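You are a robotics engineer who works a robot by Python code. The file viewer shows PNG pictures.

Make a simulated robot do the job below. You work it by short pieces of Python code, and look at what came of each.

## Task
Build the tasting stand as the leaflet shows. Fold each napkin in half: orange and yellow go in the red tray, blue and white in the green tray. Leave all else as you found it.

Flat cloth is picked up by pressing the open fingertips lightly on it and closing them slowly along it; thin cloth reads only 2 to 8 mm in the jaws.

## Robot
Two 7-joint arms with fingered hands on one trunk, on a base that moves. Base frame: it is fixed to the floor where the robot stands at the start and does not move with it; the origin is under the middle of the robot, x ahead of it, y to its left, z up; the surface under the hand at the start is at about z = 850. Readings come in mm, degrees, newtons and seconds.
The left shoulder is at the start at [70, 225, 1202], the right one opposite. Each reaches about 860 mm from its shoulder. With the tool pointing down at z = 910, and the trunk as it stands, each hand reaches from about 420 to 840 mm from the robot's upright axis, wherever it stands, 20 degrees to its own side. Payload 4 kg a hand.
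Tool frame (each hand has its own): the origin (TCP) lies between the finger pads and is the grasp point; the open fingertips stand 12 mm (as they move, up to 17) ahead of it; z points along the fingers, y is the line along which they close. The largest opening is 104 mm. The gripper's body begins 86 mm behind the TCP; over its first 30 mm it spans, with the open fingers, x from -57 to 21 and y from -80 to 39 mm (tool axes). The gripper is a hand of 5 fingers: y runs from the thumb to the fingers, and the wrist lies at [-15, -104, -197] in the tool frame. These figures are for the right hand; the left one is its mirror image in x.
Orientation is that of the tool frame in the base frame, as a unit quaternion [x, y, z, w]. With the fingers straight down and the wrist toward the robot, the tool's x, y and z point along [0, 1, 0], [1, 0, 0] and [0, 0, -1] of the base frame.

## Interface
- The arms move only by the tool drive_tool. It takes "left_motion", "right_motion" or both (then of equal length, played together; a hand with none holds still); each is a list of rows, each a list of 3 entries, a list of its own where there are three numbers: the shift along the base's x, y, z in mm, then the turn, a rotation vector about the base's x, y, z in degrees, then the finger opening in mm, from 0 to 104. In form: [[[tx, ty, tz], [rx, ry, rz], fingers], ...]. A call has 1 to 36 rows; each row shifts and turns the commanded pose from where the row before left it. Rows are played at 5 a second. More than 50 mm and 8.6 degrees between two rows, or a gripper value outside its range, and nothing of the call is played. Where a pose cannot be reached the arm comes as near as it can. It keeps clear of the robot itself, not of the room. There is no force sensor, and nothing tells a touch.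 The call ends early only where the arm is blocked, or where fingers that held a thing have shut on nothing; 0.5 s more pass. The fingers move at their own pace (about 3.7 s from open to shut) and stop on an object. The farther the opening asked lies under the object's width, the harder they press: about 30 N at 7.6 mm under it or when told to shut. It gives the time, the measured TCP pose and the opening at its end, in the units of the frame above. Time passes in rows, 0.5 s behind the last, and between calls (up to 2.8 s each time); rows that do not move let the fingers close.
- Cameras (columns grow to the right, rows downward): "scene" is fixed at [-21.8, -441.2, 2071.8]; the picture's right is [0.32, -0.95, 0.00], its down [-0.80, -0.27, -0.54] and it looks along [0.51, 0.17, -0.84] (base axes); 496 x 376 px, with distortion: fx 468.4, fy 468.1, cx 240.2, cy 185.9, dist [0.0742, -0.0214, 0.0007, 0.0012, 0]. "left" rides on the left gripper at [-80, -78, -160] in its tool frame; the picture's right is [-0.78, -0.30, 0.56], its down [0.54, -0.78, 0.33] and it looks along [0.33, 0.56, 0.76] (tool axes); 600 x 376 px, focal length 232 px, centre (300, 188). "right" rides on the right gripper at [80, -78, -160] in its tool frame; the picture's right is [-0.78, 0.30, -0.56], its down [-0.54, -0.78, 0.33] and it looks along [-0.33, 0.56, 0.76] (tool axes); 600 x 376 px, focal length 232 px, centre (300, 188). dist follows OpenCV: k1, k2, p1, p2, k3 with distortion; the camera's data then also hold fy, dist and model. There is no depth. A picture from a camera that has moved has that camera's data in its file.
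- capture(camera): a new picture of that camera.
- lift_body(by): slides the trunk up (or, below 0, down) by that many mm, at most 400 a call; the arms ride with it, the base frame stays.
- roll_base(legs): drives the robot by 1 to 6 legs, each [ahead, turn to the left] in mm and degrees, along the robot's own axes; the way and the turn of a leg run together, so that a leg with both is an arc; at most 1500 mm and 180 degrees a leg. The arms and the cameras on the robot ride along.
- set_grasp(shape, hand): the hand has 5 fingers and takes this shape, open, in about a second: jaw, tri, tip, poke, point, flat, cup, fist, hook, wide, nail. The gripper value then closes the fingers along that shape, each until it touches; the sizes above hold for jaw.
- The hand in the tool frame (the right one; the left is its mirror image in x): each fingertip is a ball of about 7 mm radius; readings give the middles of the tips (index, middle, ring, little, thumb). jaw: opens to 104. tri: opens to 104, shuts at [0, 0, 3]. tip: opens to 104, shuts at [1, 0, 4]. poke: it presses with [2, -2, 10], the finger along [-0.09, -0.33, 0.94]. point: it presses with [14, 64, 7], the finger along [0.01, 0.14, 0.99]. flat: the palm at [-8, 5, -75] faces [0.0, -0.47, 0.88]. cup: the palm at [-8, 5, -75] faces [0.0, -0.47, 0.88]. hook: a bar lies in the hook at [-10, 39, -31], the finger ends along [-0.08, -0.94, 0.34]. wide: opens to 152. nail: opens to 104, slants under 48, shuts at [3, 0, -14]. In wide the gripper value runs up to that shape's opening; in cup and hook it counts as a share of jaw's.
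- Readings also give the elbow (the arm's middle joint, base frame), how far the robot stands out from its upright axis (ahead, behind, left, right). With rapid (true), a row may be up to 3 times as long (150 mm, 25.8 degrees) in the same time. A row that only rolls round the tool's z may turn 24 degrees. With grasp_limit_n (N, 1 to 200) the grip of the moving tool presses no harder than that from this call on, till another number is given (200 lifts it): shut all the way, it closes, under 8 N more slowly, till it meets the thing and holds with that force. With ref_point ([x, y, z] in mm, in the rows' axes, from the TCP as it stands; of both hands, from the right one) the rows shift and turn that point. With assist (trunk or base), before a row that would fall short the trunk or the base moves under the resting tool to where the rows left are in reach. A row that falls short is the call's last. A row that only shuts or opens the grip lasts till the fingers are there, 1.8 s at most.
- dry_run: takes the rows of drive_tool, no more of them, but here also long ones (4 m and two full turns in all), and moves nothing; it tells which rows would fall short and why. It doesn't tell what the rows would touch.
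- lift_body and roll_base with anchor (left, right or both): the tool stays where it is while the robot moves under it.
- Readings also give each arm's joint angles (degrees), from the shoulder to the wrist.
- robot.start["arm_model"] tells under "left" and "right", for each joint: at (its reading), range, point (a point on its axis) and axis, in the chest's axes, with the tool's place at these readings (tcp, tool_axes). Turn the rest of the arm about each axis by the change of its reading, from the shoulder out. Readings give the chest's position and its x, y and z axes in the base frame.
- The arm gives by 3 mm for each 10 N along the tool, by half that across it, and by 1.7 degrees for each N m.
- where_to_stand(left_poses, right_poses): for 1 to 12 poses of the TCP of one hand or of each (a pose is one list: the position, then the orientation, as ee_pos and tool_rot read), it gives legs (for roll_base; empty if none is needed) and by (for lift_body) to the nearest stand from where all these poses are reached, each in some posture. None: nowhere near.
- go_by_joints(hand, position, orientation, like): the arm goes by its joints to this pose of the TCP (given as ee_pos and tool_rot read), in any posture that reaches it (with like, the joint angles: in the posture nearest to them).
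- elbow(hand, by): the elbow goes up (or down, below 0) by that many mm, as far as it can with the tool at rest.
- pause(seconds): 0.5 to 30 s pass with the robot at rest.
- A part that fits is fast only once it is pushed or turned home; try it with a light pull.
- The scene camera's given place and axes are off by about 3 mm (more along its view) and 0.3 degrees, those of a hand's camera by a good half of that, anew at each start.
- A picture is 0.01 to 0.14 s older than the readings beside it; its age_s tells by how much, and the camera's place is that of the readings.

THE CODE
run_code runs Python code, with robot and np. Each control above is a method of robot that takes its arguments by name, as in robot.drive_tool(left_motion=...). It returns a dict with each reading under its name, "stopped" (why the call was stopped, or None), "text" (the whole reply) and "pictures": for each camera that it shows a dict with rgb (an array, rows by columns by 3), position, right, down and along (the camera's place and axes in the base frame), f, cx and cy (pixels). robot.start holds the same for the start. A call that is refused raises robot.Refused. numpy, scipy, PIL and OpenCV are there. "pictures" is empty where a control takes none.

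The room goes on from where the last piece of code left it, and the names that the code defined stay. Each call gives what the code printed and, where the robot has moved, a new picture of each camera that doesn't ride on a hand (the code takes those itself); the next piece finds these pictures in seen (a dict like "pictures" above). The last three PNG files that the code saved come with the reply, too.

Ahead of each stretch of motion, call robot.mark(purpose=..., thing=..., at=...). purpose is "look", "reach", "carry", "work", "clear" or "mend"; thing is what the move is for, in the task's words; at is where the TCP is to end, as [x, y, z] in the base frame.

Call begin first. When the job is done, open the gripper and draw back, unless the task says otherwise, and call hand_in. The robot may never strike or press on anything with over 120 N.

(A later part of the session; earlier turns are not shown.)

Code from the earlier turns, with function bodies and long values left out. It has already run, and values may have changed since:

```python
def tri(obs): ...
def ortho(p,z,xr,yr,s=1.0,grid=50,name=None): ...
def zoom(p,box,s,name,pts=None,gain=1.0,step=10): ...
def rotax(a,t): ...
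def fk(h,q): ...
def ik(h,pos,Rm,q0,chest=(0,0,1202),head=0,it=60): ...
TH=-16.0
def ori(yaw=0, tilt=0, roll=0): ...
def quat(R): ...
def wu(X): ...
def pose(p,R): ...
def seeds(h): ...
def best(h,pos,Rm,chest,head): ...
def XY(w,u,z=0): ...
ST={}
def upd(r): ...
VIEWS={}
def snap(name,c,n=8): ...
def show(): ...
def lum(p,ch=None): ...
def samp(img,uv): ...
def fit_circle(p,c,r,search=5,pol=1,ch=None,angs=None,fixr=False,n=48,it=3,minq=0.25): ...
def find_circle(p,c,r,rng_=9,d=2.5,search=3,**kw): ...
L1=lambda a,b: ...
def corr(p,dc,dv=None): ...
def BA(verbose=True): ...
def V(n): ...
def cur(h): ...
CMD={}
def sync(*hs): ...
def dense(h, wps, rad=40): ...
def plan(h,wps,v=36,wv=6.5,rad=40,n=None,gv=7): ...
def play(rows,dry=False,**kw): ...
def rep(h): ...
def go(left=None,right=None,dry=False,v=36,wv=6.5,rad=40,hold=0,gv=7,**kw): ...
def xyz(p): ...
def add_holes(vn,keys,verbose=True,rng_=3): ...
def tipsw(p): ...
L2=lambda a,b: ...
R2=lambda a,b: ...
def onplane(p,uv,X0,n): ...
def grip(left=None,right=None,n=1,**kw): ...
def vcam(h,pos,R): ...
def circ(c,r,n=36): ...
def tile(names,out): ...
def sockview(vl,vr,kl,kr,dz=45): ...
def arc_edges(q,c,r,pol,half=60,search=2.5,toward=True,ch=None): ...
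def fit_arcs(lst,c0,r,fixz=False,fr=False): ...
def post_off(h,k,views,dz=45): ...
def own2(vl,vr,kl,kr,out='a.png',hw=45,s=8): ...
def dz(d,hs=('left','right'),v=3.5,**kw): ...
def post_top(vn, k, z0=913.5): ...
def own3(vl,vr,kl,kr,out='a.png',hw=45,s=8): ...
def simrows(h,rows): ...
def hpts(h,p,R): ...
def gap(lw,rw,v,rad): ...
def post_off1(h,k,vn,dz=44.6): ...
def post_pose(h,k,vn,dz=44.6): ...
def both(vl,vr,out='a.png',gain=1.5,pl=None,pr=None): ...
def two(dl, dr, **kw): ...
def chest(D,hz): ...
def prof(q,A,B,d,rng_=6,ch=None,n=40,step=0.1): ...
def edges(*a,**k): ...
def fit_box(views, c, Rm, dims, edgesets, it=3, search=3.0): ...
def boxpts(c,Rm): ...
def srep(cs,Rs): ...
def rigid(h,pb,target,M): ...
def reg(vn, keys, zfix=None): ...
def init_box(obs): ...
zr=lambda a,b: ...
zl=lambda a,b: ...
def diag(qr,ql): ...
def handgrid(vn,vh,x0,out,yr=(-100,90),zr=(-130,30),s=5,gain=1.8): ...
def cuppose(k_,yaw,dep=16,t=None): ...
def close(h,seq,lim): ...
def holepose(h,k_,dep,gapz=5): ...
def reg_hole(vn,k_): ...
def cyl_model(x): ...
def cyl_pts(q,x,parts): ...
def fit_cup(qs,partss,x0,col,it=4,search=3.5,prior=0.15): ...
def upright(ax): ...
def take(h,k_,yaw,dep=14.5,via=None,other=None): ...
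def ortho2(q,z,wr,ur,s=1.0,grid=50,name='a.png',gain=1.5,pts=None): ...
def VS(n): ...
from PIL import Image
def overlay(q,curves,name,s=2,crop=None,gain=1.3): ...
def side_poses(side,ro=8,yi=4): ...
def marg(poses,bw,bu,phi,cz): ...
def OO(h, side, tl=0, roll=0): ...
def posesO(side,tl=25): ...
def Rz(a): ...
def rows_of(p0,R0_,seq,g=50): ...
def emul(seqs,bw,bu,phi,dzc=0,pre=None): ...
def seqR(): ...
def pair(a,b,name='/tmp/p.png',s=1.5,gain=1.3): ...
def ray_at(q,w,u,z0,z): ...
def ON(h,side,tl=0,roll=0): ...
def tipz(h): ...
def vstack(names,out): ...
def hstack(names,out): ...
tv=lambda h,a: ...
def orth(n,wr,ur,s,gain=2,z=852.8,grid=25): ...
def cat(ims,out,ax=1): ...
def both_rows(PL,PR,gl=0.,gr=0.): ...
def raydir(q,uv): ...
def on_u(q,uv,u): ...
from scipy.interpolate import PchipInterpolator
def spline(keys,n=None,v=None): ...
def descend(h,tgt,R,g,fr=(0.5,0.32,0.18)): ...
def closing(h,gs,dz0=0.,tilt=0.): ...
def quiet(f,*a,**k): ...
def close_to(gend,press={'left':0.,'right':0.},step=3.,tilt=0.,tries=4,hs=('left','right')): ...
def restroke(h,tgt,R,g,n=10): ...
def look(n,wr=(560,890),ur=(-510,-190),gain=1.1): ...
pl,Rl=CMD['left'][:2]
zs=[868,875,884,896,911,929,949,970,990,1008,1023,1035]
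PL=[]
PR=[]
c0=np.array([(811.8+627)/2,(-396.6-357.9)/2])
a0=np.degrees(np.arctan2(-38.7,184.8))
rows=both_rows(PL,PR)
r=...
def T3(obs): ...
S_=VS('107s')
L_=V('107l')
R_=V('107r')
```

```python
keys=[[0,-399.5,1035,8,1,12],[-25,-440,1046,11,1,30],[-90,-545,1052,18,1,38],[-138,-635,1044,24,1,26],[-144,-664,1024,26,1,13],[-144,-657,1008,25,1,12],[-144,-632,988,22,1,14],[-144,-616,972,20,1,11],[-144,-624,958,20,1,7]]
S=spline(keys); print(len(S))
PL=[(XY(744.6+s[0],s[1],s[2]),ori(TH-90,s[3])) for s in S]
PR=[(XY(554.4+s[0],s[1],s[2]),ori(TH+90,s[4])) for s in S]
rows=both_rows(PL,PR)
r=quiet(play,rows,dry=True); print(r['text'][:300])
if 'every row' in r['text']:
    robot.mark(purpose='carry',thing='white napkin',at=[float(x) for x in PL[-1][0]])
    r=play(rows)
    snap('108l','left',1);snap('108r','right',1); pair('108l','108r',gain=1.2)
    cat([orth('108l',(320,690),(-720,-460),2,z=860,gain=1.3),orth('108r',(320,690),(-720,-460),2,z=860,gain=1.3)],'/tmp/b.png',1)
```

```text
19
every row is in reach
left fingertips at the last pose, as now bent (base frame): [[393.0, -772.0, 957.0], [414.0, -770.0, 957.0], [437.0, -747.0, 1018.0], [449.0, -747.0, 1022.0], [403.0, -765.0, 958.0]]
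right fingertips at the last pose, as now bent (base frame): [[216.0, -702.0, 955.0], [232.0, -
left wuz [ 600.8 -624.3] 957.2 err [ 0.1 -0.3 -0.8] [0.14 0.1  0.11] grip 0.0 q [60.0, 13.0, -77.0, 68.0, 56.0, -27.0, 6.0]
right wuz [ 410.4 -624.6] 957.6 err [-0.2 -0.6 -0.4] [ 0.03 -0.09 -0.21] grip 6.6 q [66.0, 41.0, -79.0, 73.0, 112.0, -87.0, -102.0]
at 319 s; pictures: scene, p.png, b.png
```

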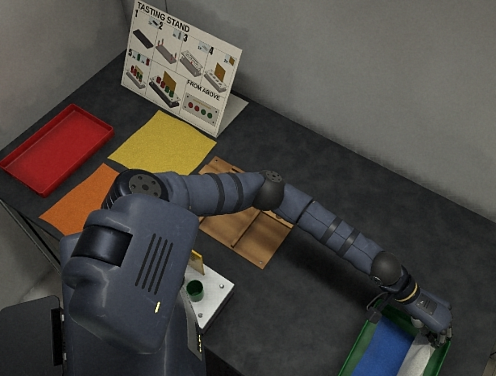

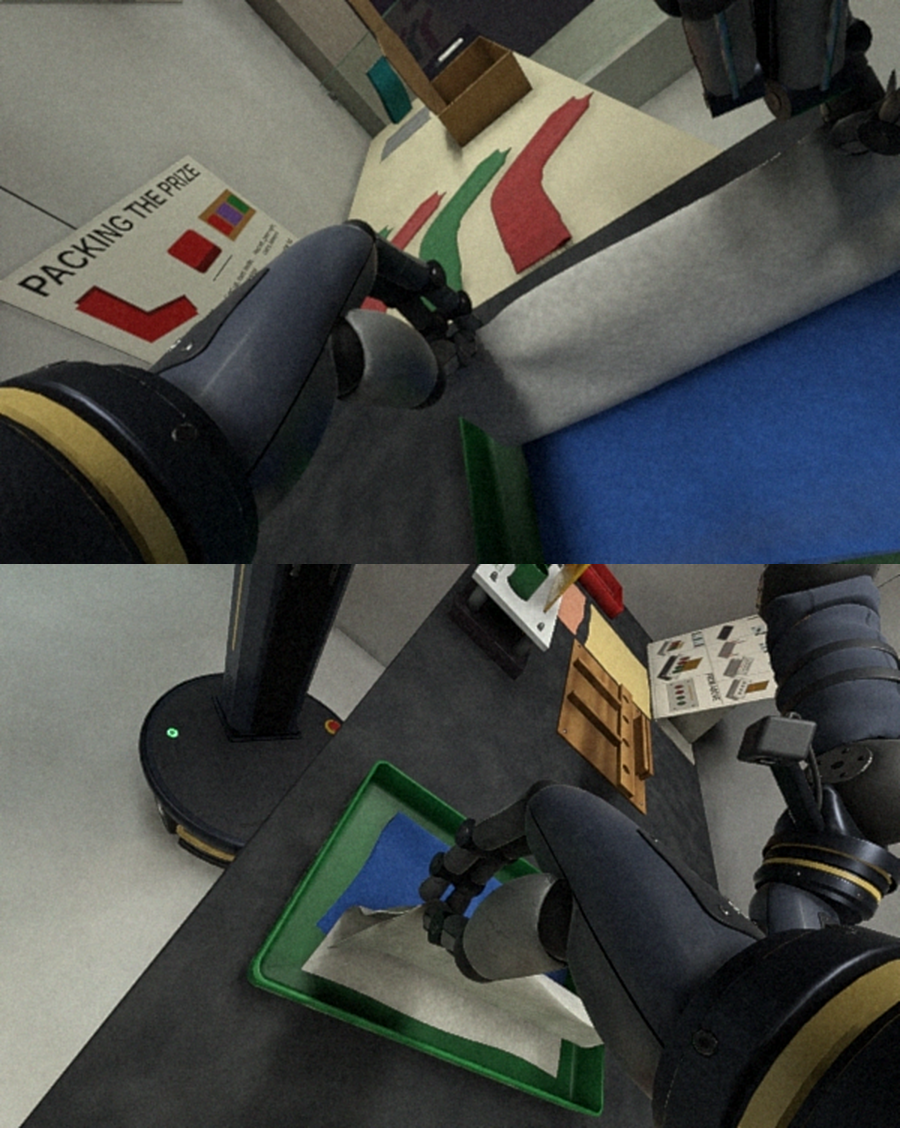

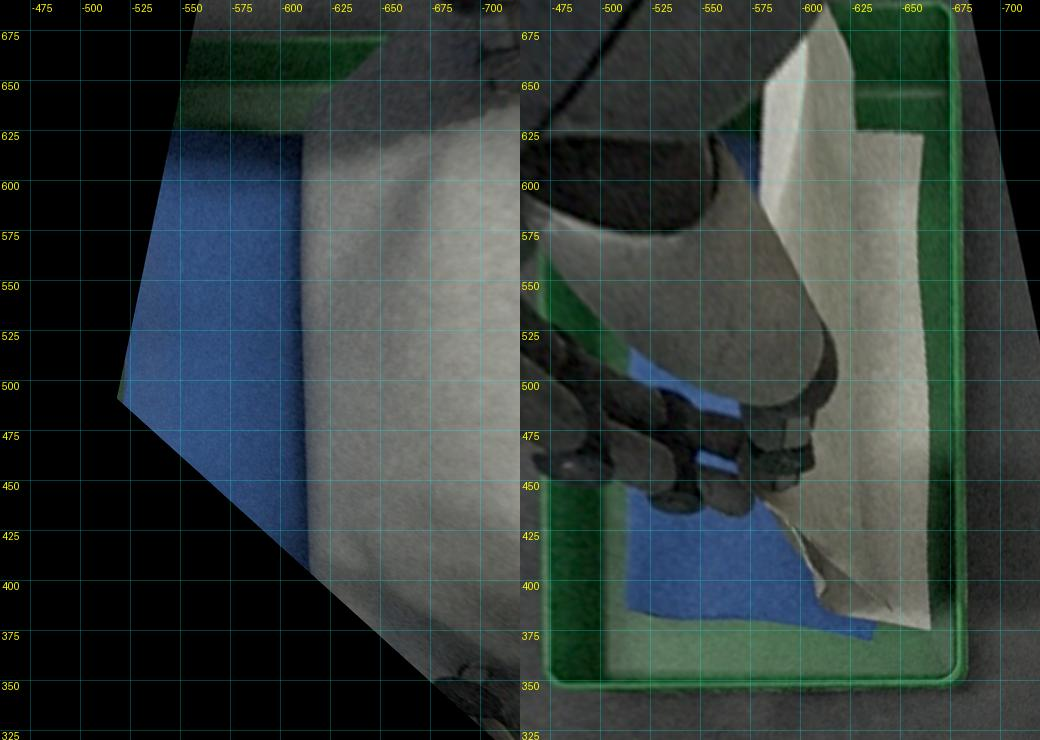

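```python
snap('109r','right',6)
zoom(V('109r'),(190,200,420,360),5,'/tmp/a.png',gain=1.7)
q=V('109r'); print(wu(np.array(q['position'])),q['position'][2], ST['left_gripper_width'])
snap('109s','scene',4)
Image.fromarray(np.clip(VIEWS['109s']['rgb']*1.4,0,255).astype(np.uint8)[280:376,340:470]).resize((1040,768),Image.LANCZOS).save('/tmp/c.png')
```

```text
[ 331.2 -703.5] 1114.297521912902 0.0
at 327 s; pictures: a.png, c.png
```

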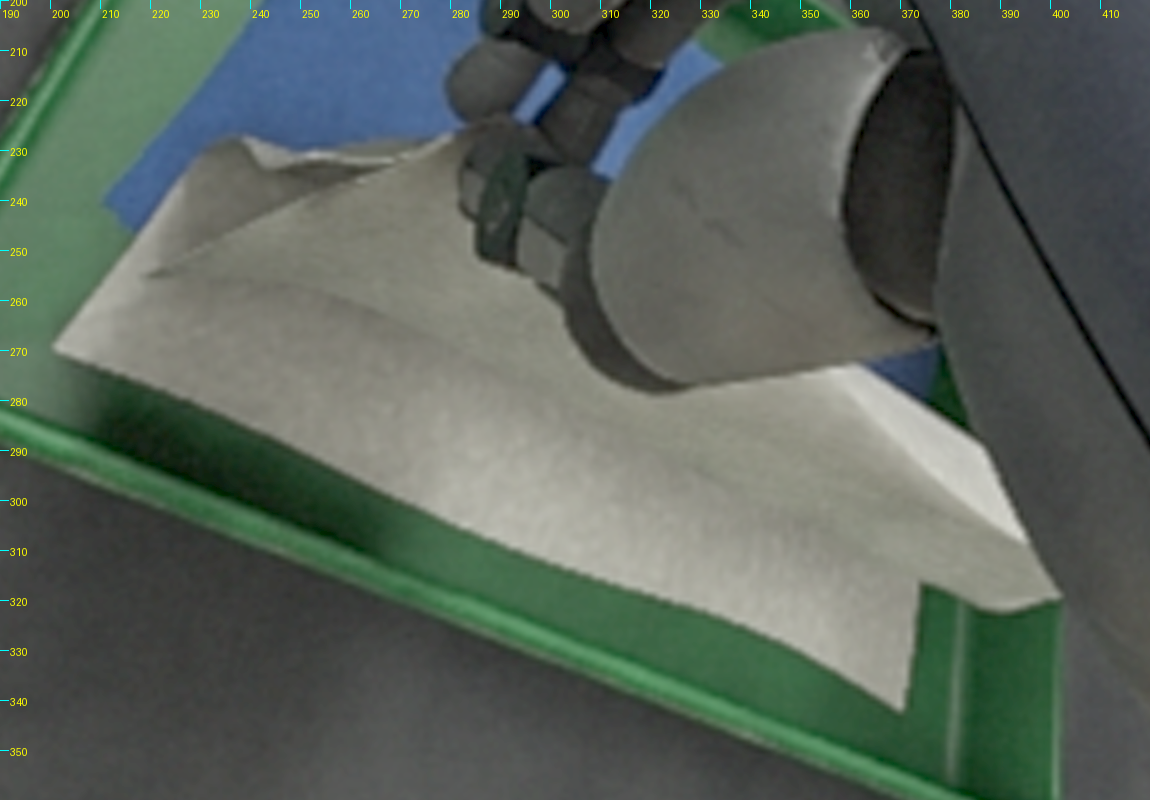

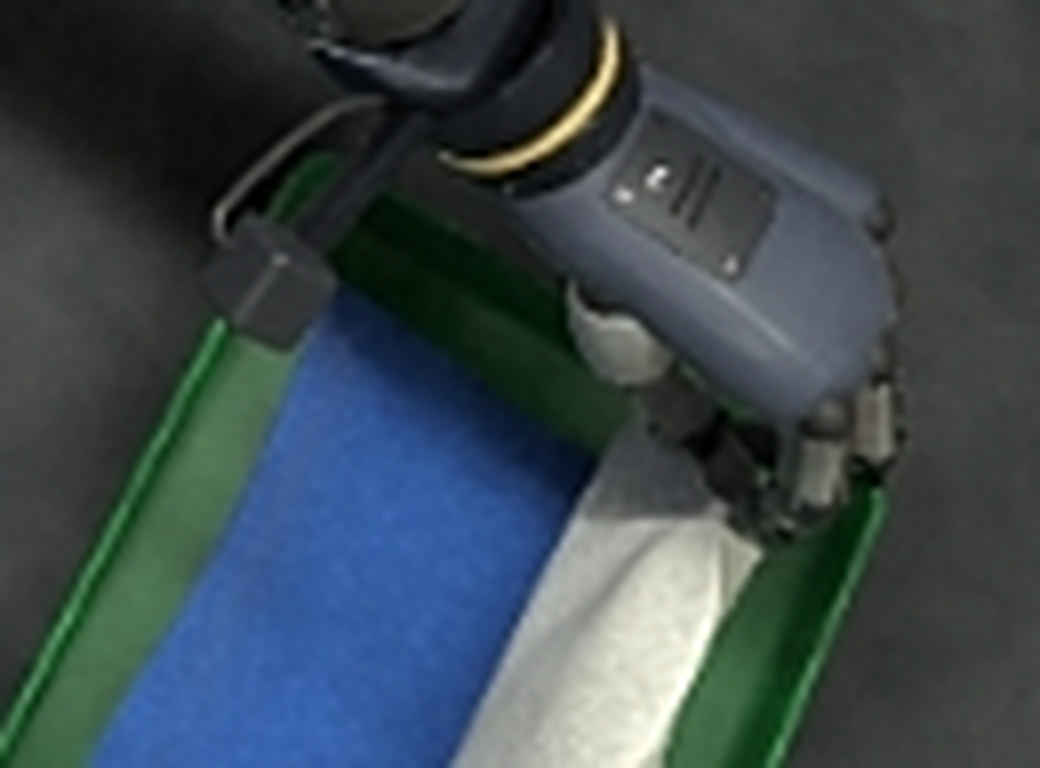

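```python
def path2(kl,kr,v):
    def sp(K,n):
        K=np.array(K,float); return PchipInterpolator(tt,K,axis=0)(np.linspace(0,tt[-1],n+1)[1:])
    global tt
    d=np.maximum(np.linalg.norm(np.diff(np.array(kl)[:,:3],axis=0),axis=1),np.linalg.norm(np.diff(np.array(kr)[:,:3],axis=0),axis=1))
    tt=np.r_[0,np.cumsum(d/np.array(v))]; n=int(np.ceil(tt[-1]))
    return sp(kl,n),sp(kr,n)
kl=[[600.6,-624,958,20],[600.6,-650,950,22],[600.6,-657,937,22],[600.6,-650,926,21],[600.6,-626,906,18]]
kr=[[410.4,-624,958,1],[410.4,-644,958,1],[410.4,-650,947,1],[410.4,-643,936,1],[410.4,-617,913,1]]
A,B=path2(kl,kr,[9,6,6,9])
PL=[(XY(*s[:3]),ori(TH-90,s[3])) for s in A]; PR=[(XY(*s[:3]),ori(TH+90,s[3])) for s in B]
rows=both_rows(PL,PR)
r=quiet(play,rows,dry=True); print(len(PL),r['text'][:60])
if 'every row' in r['text']:
    robot.mark(purpose='work',thing='white napkin',at=[float(x) for x in PL[-1][0]])
    r=play(rows)
    snap('110l','left',2);snap('110r','right',3); pair('110l','110r',gain=1.2)
    cat([orth('110l',(320,690),(-720,-460),2,z=860,gain=1.3),orth('110r',(320,690),(-720,-460),2,z=860,gain=1.3)],'/tmp/b.png',1)
    zoom(V('110r'),(170,190,430,376),4,'/tmp/a.png',gain=1.7)
```

```text
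12 every row is in reach
left fingertips at the last pose, as n
left wuz [ 600.9 -626.3] 905.6 err [ 0.2 -0.4 -0.4] [0.22 0.   0.04] grip 0.0 q [58.0, 9.0, -80.0, 59.0, 61.0, -23.0, -1.0]
right wuz [ 410.8 -617.7] 912.8 err [ 0.2 -0.8 -0.2] [-0.08 -0.08 -0.21] grip 6.6 q [62.0, 38.0, -79.0, 69.0, 109.0, -84.0, -106.0]
at 334 s; pictures: scene, p.png, b.png, a.png
```

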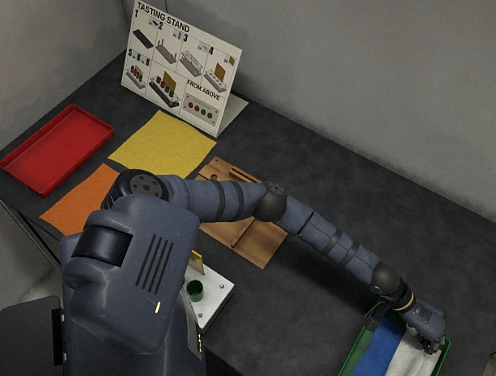

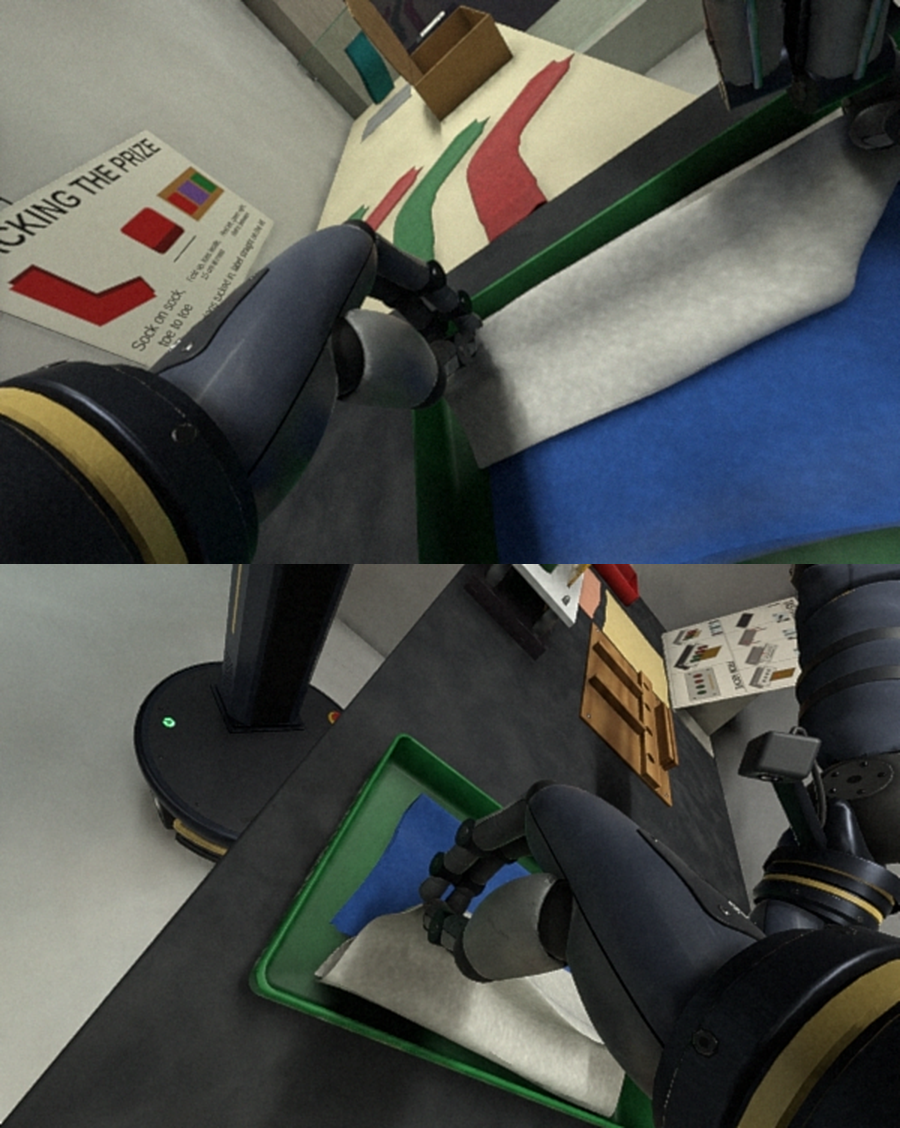

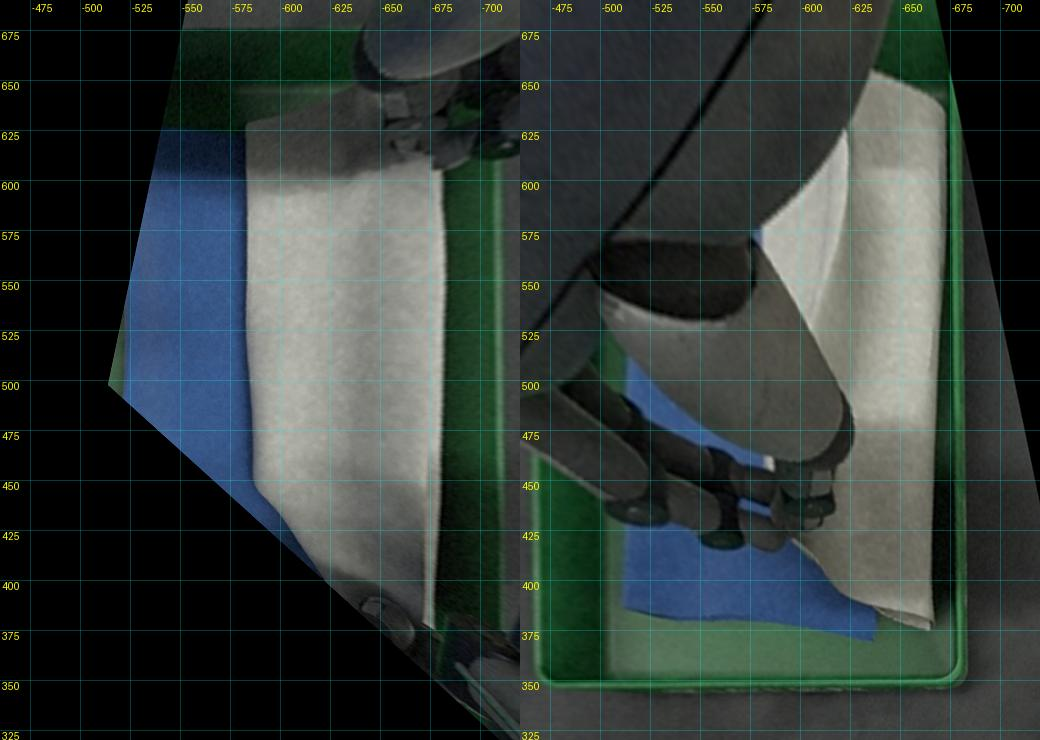

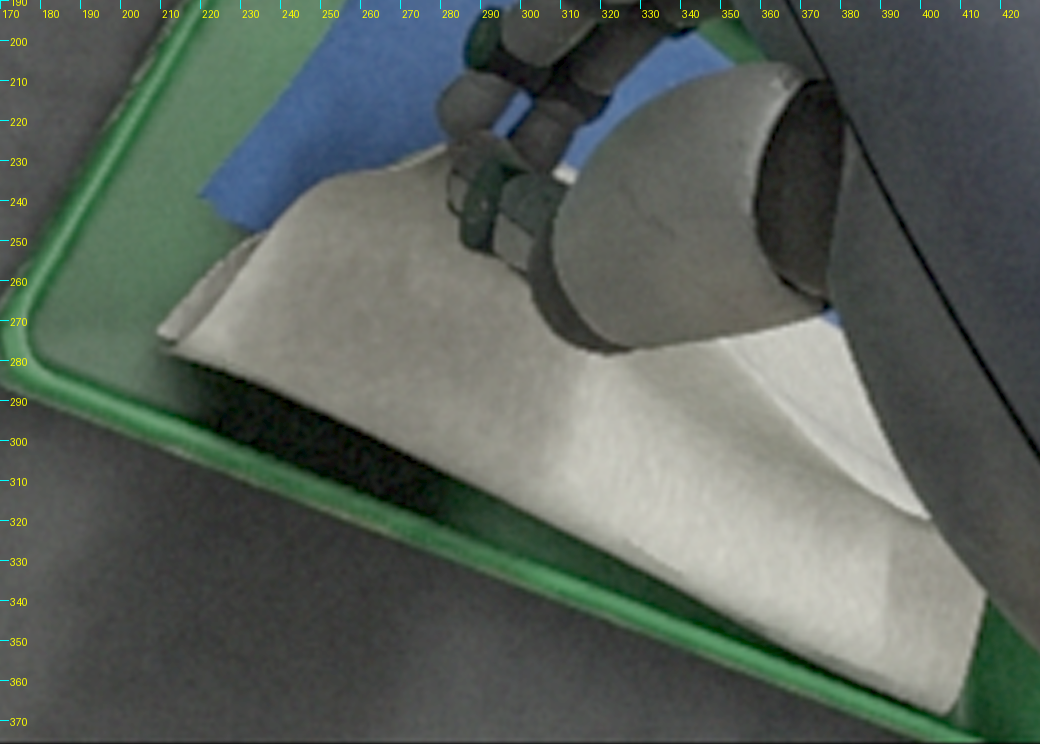

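```python
kl=[[600.6,-626,906,18],[600.6,-619,922,17],[600.6,-605,928,15],[600.6,-590,912,12]]
kr=[[410.4,-617,913,1],[409.5,-617,932,1],[409,-607,931,1],[409,-593,913,1]]
A,B=path2(kl,kr,[7,6,6])
PL=[(XY(*s[:3]),ori(TH-90,s[3])) for s in A]; PR=[(XY(*s[:3]),ori(TH+90,s[3])) for s in B]
rows=both_rows(PL,PR)
robot.mark(purpose='work',thing='white napkin',at=[float(x) for x in PL[-1][0]])
r=play(rows)
def tlook(n,ur=(-720,-460),wr=(320,690),gain=1.3,k=2):
    snap(f'{n}l','left',k);snap(f'{n}r','right',k); pair(f'{n}l',f'{n}r',gain=1.2)
    cat([orth(f'{n}l',wr,ur,2,z=862,gain=gain),orth(f'{n}r',wr,ur,2,z=862,gain=gain)],'/tmp/b.png',1)
tlook(111)
zoom(V('111r'),(170,170,430,376),4,'/tmp/a.png',gain=1.7)
```

```text
left wuz [ 600.6 -589.7] 911.5 err [ 0.1  0.3 -0.5] [0.07 0.05 0.04] grip 0.0 q [59.0, 15.0, -81.0, 68.0, 57.0, -31.0, 6.0]
right wuz [ 409.5 -593.6] 912.6 err [ 0.3 -0.7 -0.4] [-0.07  0.04 -0.1 ] grip 6.6 q [62.0, 40.0, -80.0, 75.0, 109.0, -82.0, -102.0]
at 338 s; pictures: scene, p.png, b.png, a.png
```

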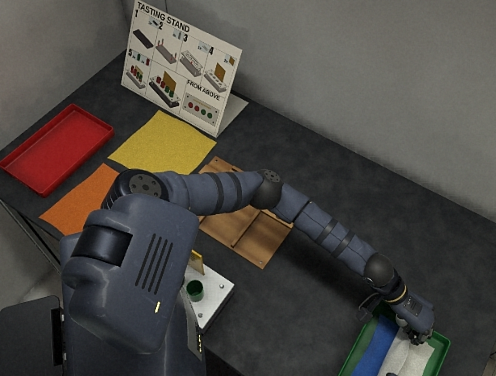

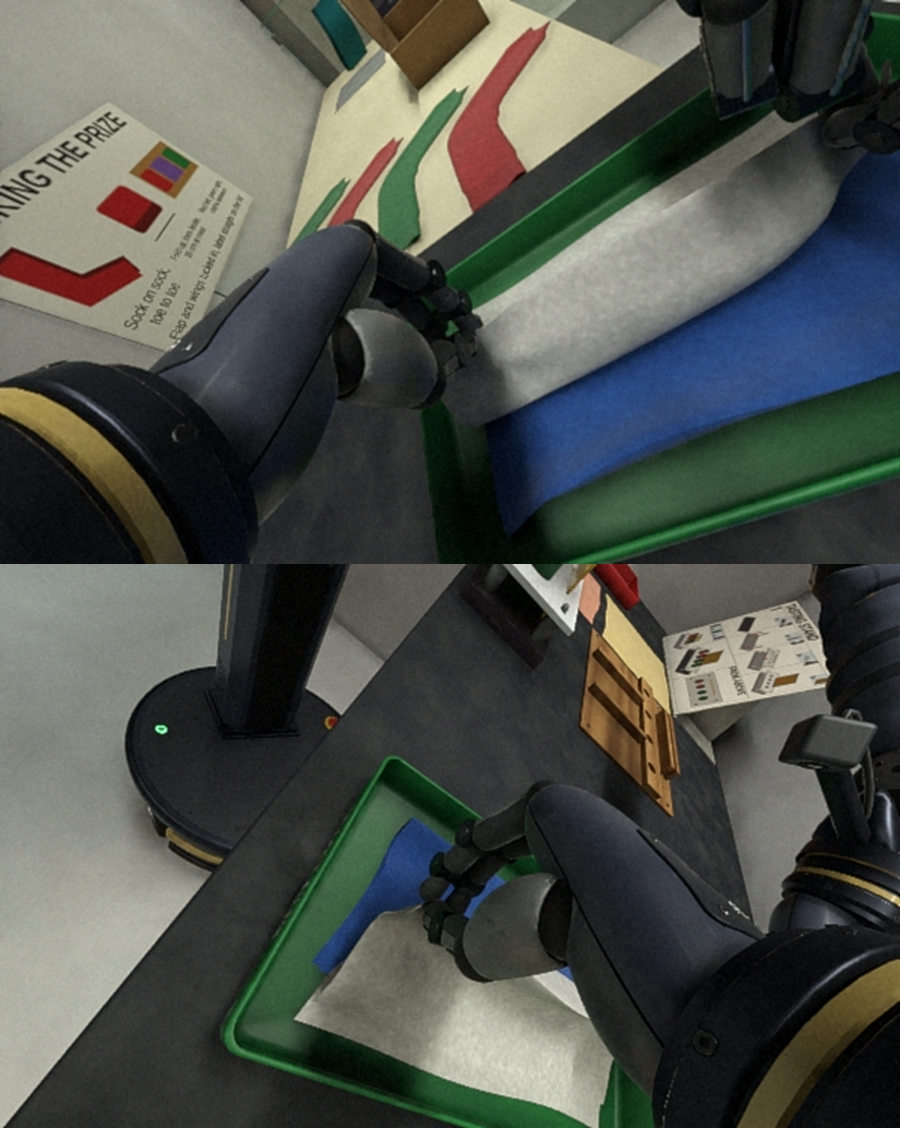

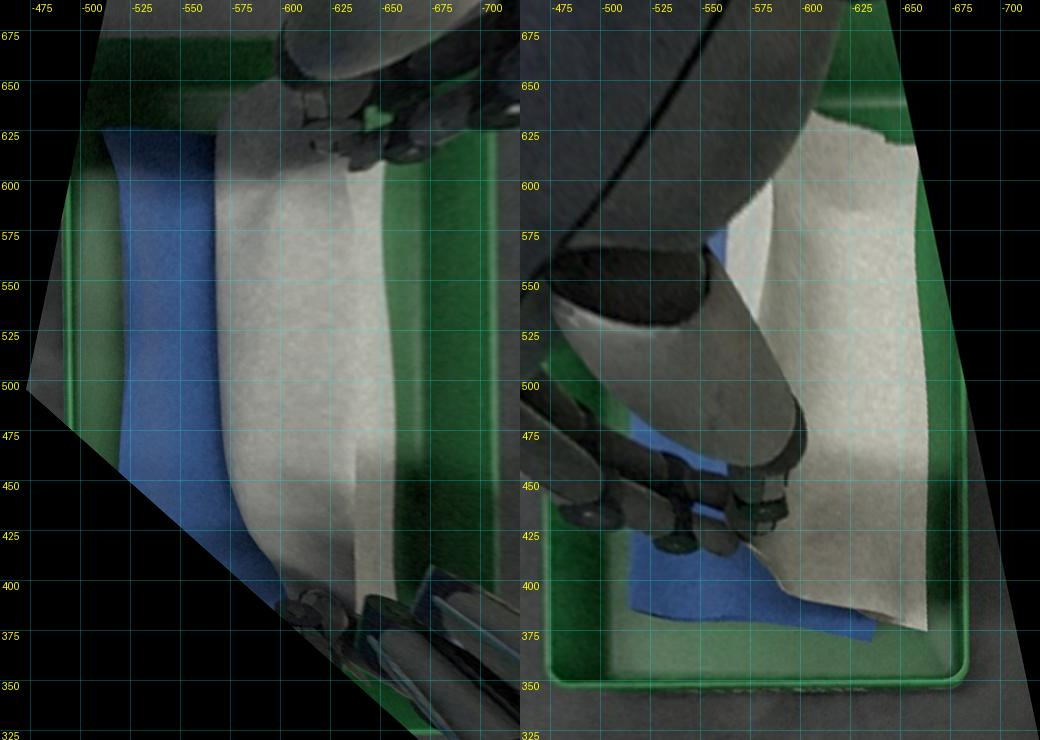

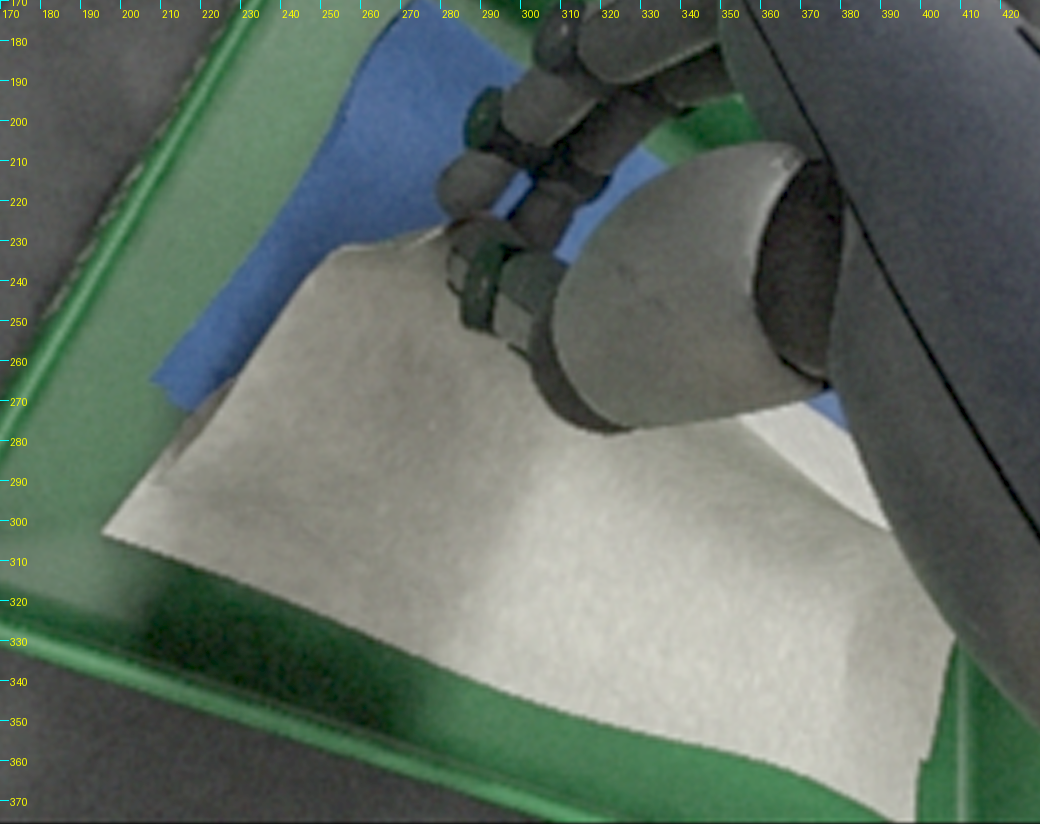

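```python
kl=[[600.6,-590,912,12],[600.6,-581,899,11],[600.6,-574,886,10]]
kr=[[409,-593,913,1],[409.5,-588,906,1],[410,-584,900,1]]
A,B=path2(kl,kr,[8,6])
PL=[(XY(*s[:3]),ori(TH-90,s[3]),0.) for s in A]; PR=[(XY(*s[:3]),ori(TH+90,s[3]),0.) for s in B]
for u_,z_,g in[(-574,886,10),(-574,886,18),(-574,887,22),(-573,893,22),(-573,906,22)]:
    PL.append((XY(600.6,u_,z_),ori(TH-90,10),float(g))); PR.append(PR[-1])
rows=both_rows(PL,PR)
robot.mark(purpose='work',thing='white napkin',at=[float(x) for x in PL[-4][0]])
r=play(rows)
tlook(112)
zoom(V('112l'),(240,60,600,330),3,'/tmp/a.png',gain=1.5)
```

```text
left wuz [ 601.1 -573. ] 905.0 err [ 0.5 -0.1 -1. ] [ 0.13 -0.15 -0.02] grip 22.4 q [58.0, 17.0, -81.0, 70.0, 56.0, -33.0, 7.0]
right wuz [ 410.4 -584.6] 900.2 err [ 0.3 -0.7  0.2] [-0.08 -0.08 -0.21] grip 6.6 q [60.0, 39.0, -80.0, 75.0, 108.0, -80.0, -102.0]
at 341 s; pictures: scene, p.png, b.png, a.png
```

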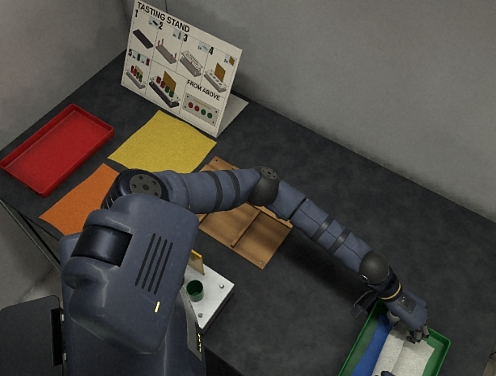

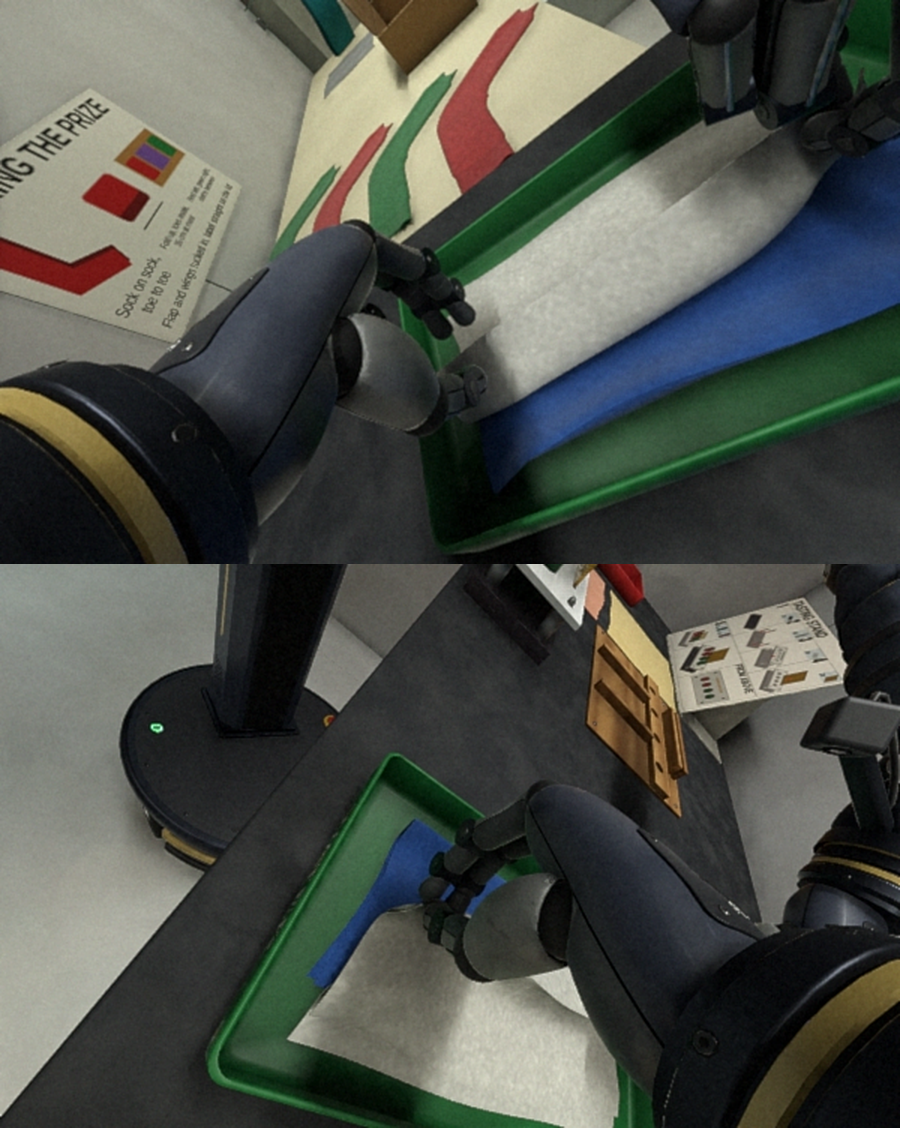

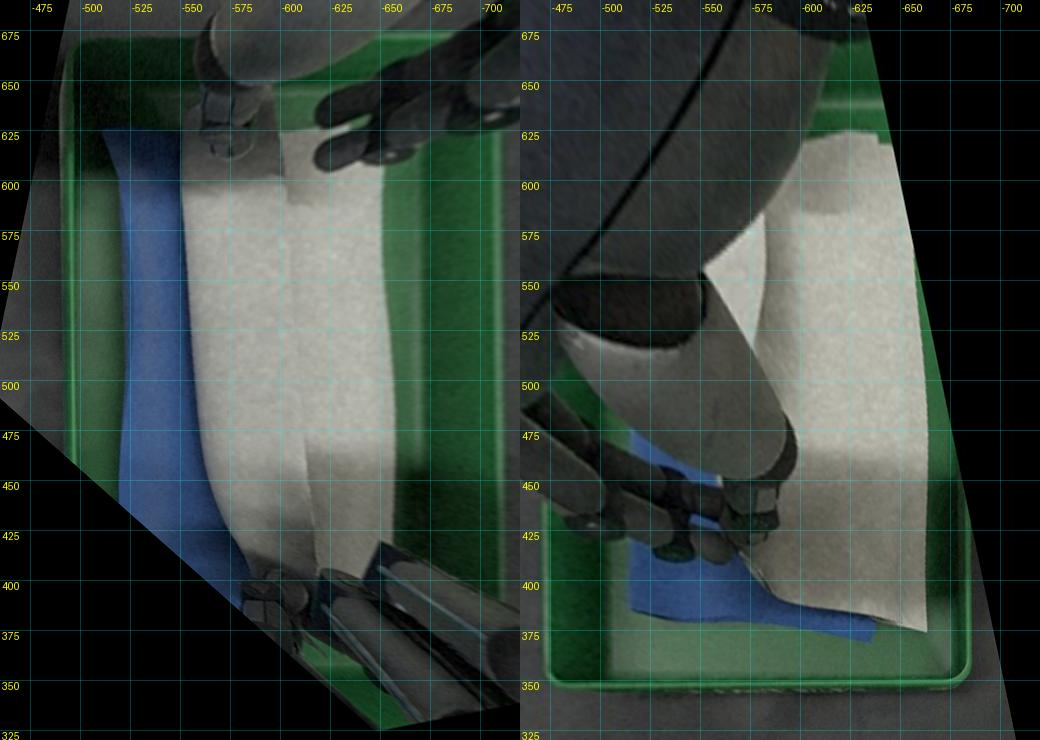

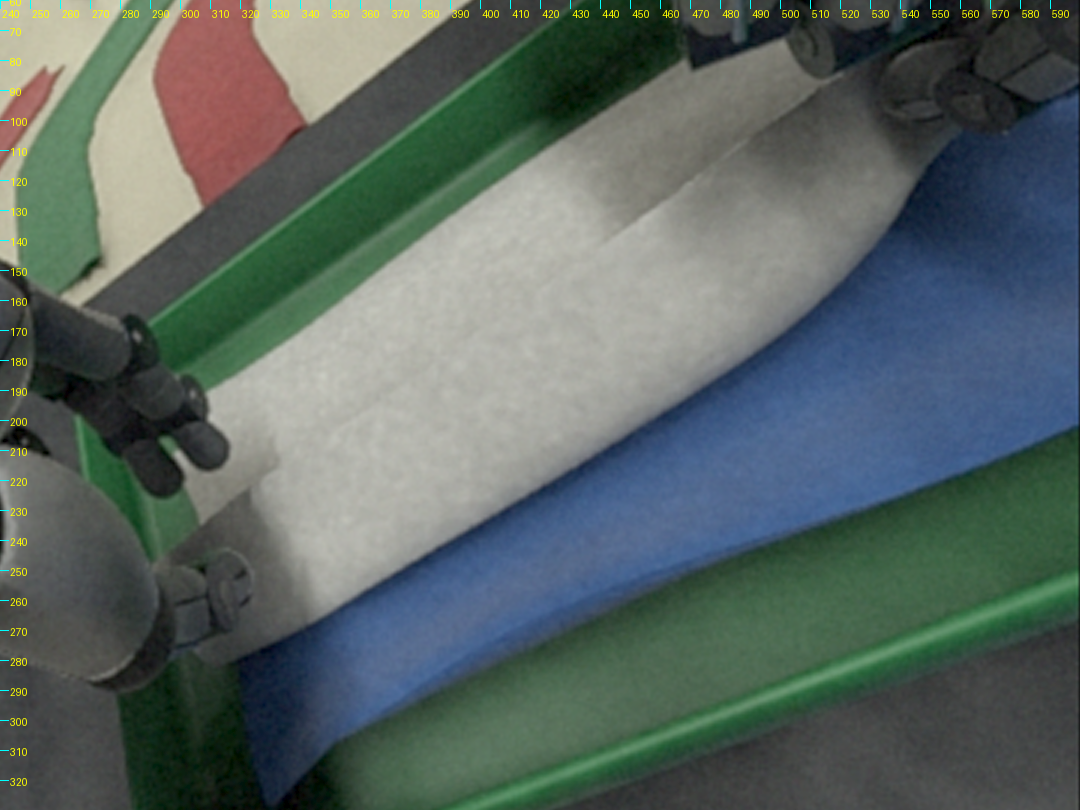

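```python
robot.mark(purpose='work',thing='white napkin',at=[float(x) for x in XY(597,-651,876)])
R1=ori(TH-90,14)
PL=[(XY(600,-590,907),ori(TH-90,12),10.),(XY(598,-612,905),R1,10.),(XY(597,-627,897),R1,10.),(XY(597,-630,885),R1,10.),(XY(597,-630,879),R1,10.),(XY(597,-630,876.3),R1,10.)]
PL+=[(XY(597,-630-3.5*k,876.3-0.1*k),R1,10.) for k in range(1,7)]
rows={'left':rows_of(CMD['left'][0],CMD['left'][1],PL)}
r=quiet(play,rows,dry=True); print(r['text'][:60])
if 'every row' in r['text']:
    r=play(rows); print(tipz('left'))
    tlook(113)
    zoom(V('113l'),(240,60,600,330),3,'/tmp/a.png',gain=1.5)
```

```text
every row is in reach
left fingertips at the last pose, as n
left wuz [ 596.2 -651.4] 875.7 err [-0.8 -0.2  0. ] [ 0.32  0.08 -0.  ] grip 11.7 q [58.0, -1.0, -78.0, 41.0, 74.0, -24.0, -18.0]
[874.6 875.8 870.4]
at 344 s; pictures: scene, p.png, b.png, a.png
```

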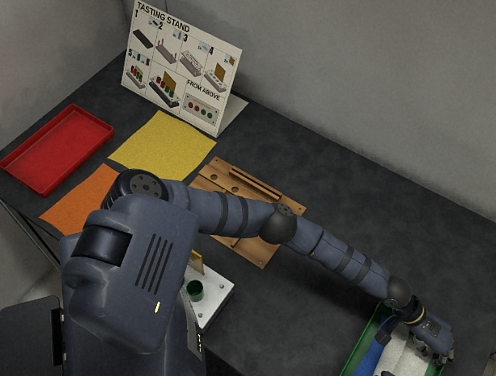

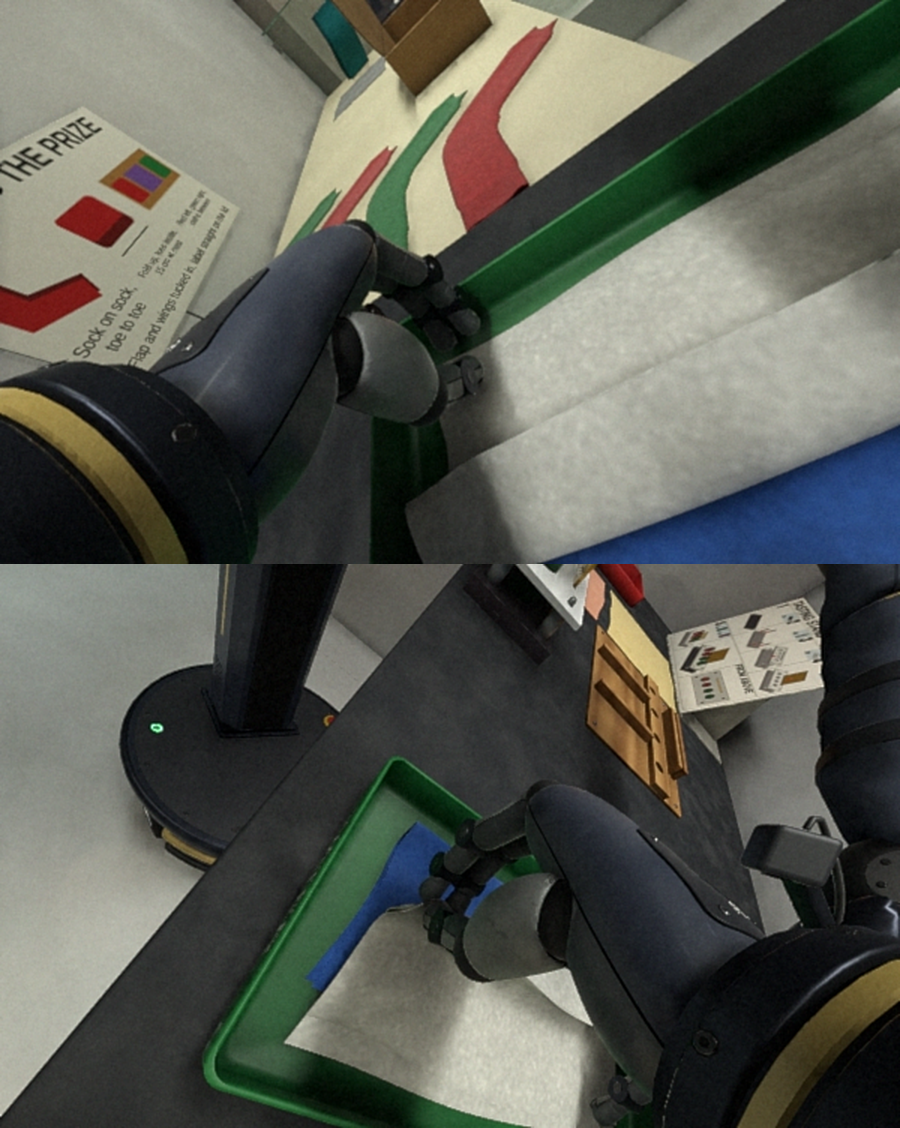

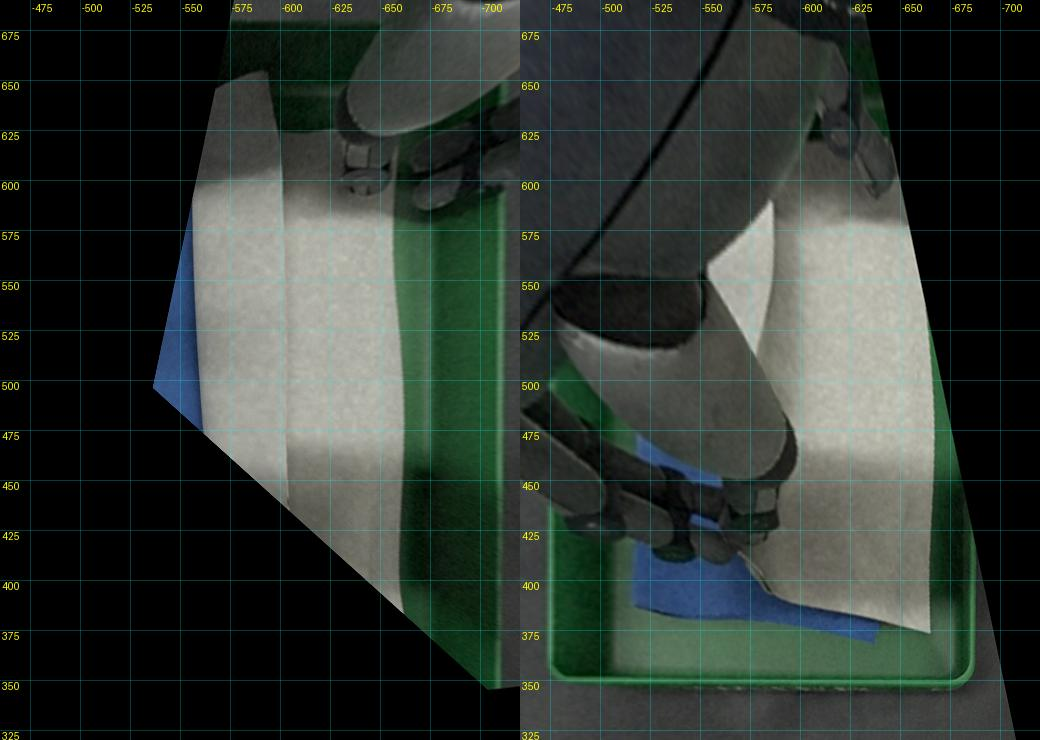

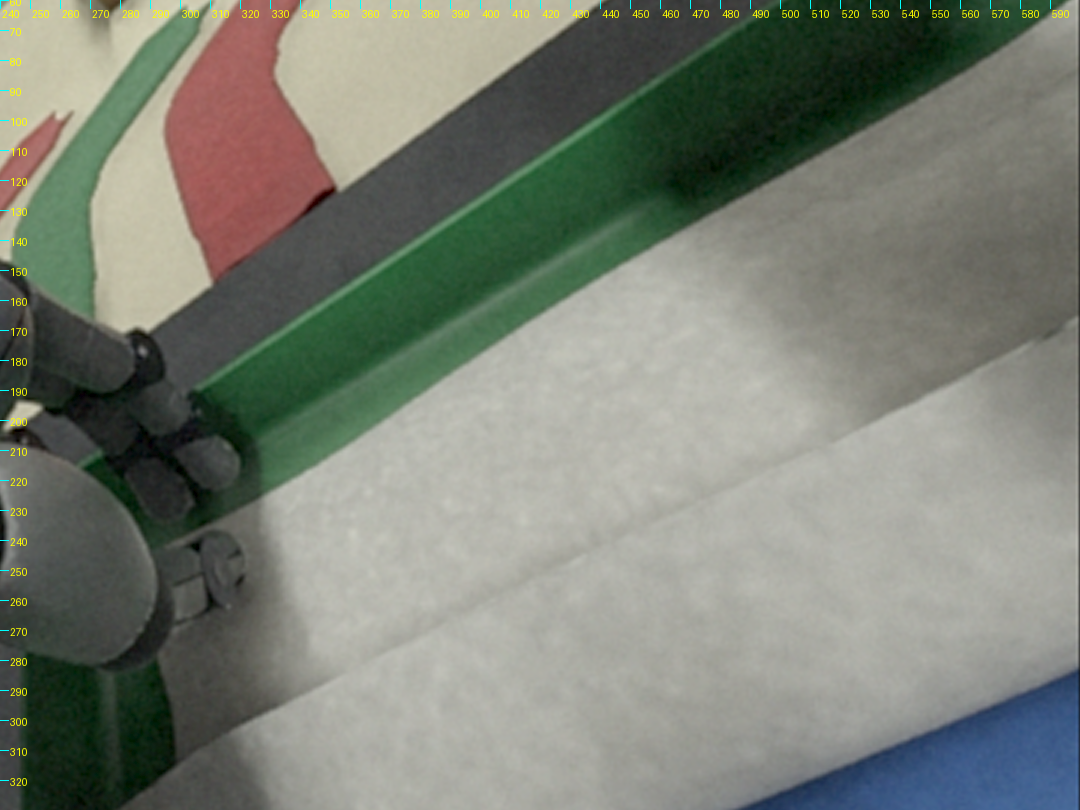

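```python
robot.mark(purpose='mend',thing='white napkin',at=[float(x) for x in XY(597,-650,873)])
R1=ori(TH-90,15)
PL=[(XY(597,-642,878),R1,10.),(XY(597,-631,878),R1,10.),(XY(597,-629,875),R1,10.),(XY(597,-629,873.3),R1,10.)]
PL+=[(XY(597,-629-3.5*k,873.3-0.08*k),R1,10.) for k in range(1,7)]
r=play({'left':rows_of(CMD['left'][0],CMD['left'][1],PL)}); print(tipz('left'))
tlook(114)
zoom(V('114l'),(240,60,600,330),3,'/tmp/a.png',gain=1.5)
```

```text
left wuz [ 596.4 -650.2] 872.4 err [-0.6 -0.  -0.4] [ 0.14 -0.05 -0.11] grip 11.9 q [58.0, -0.0, -80.0, 42.0, 76.0, -22.0, -18.0]
[871.5 872.2 866.9]
at 346 s; pictures: scene, p.png, b.png, a.png
```

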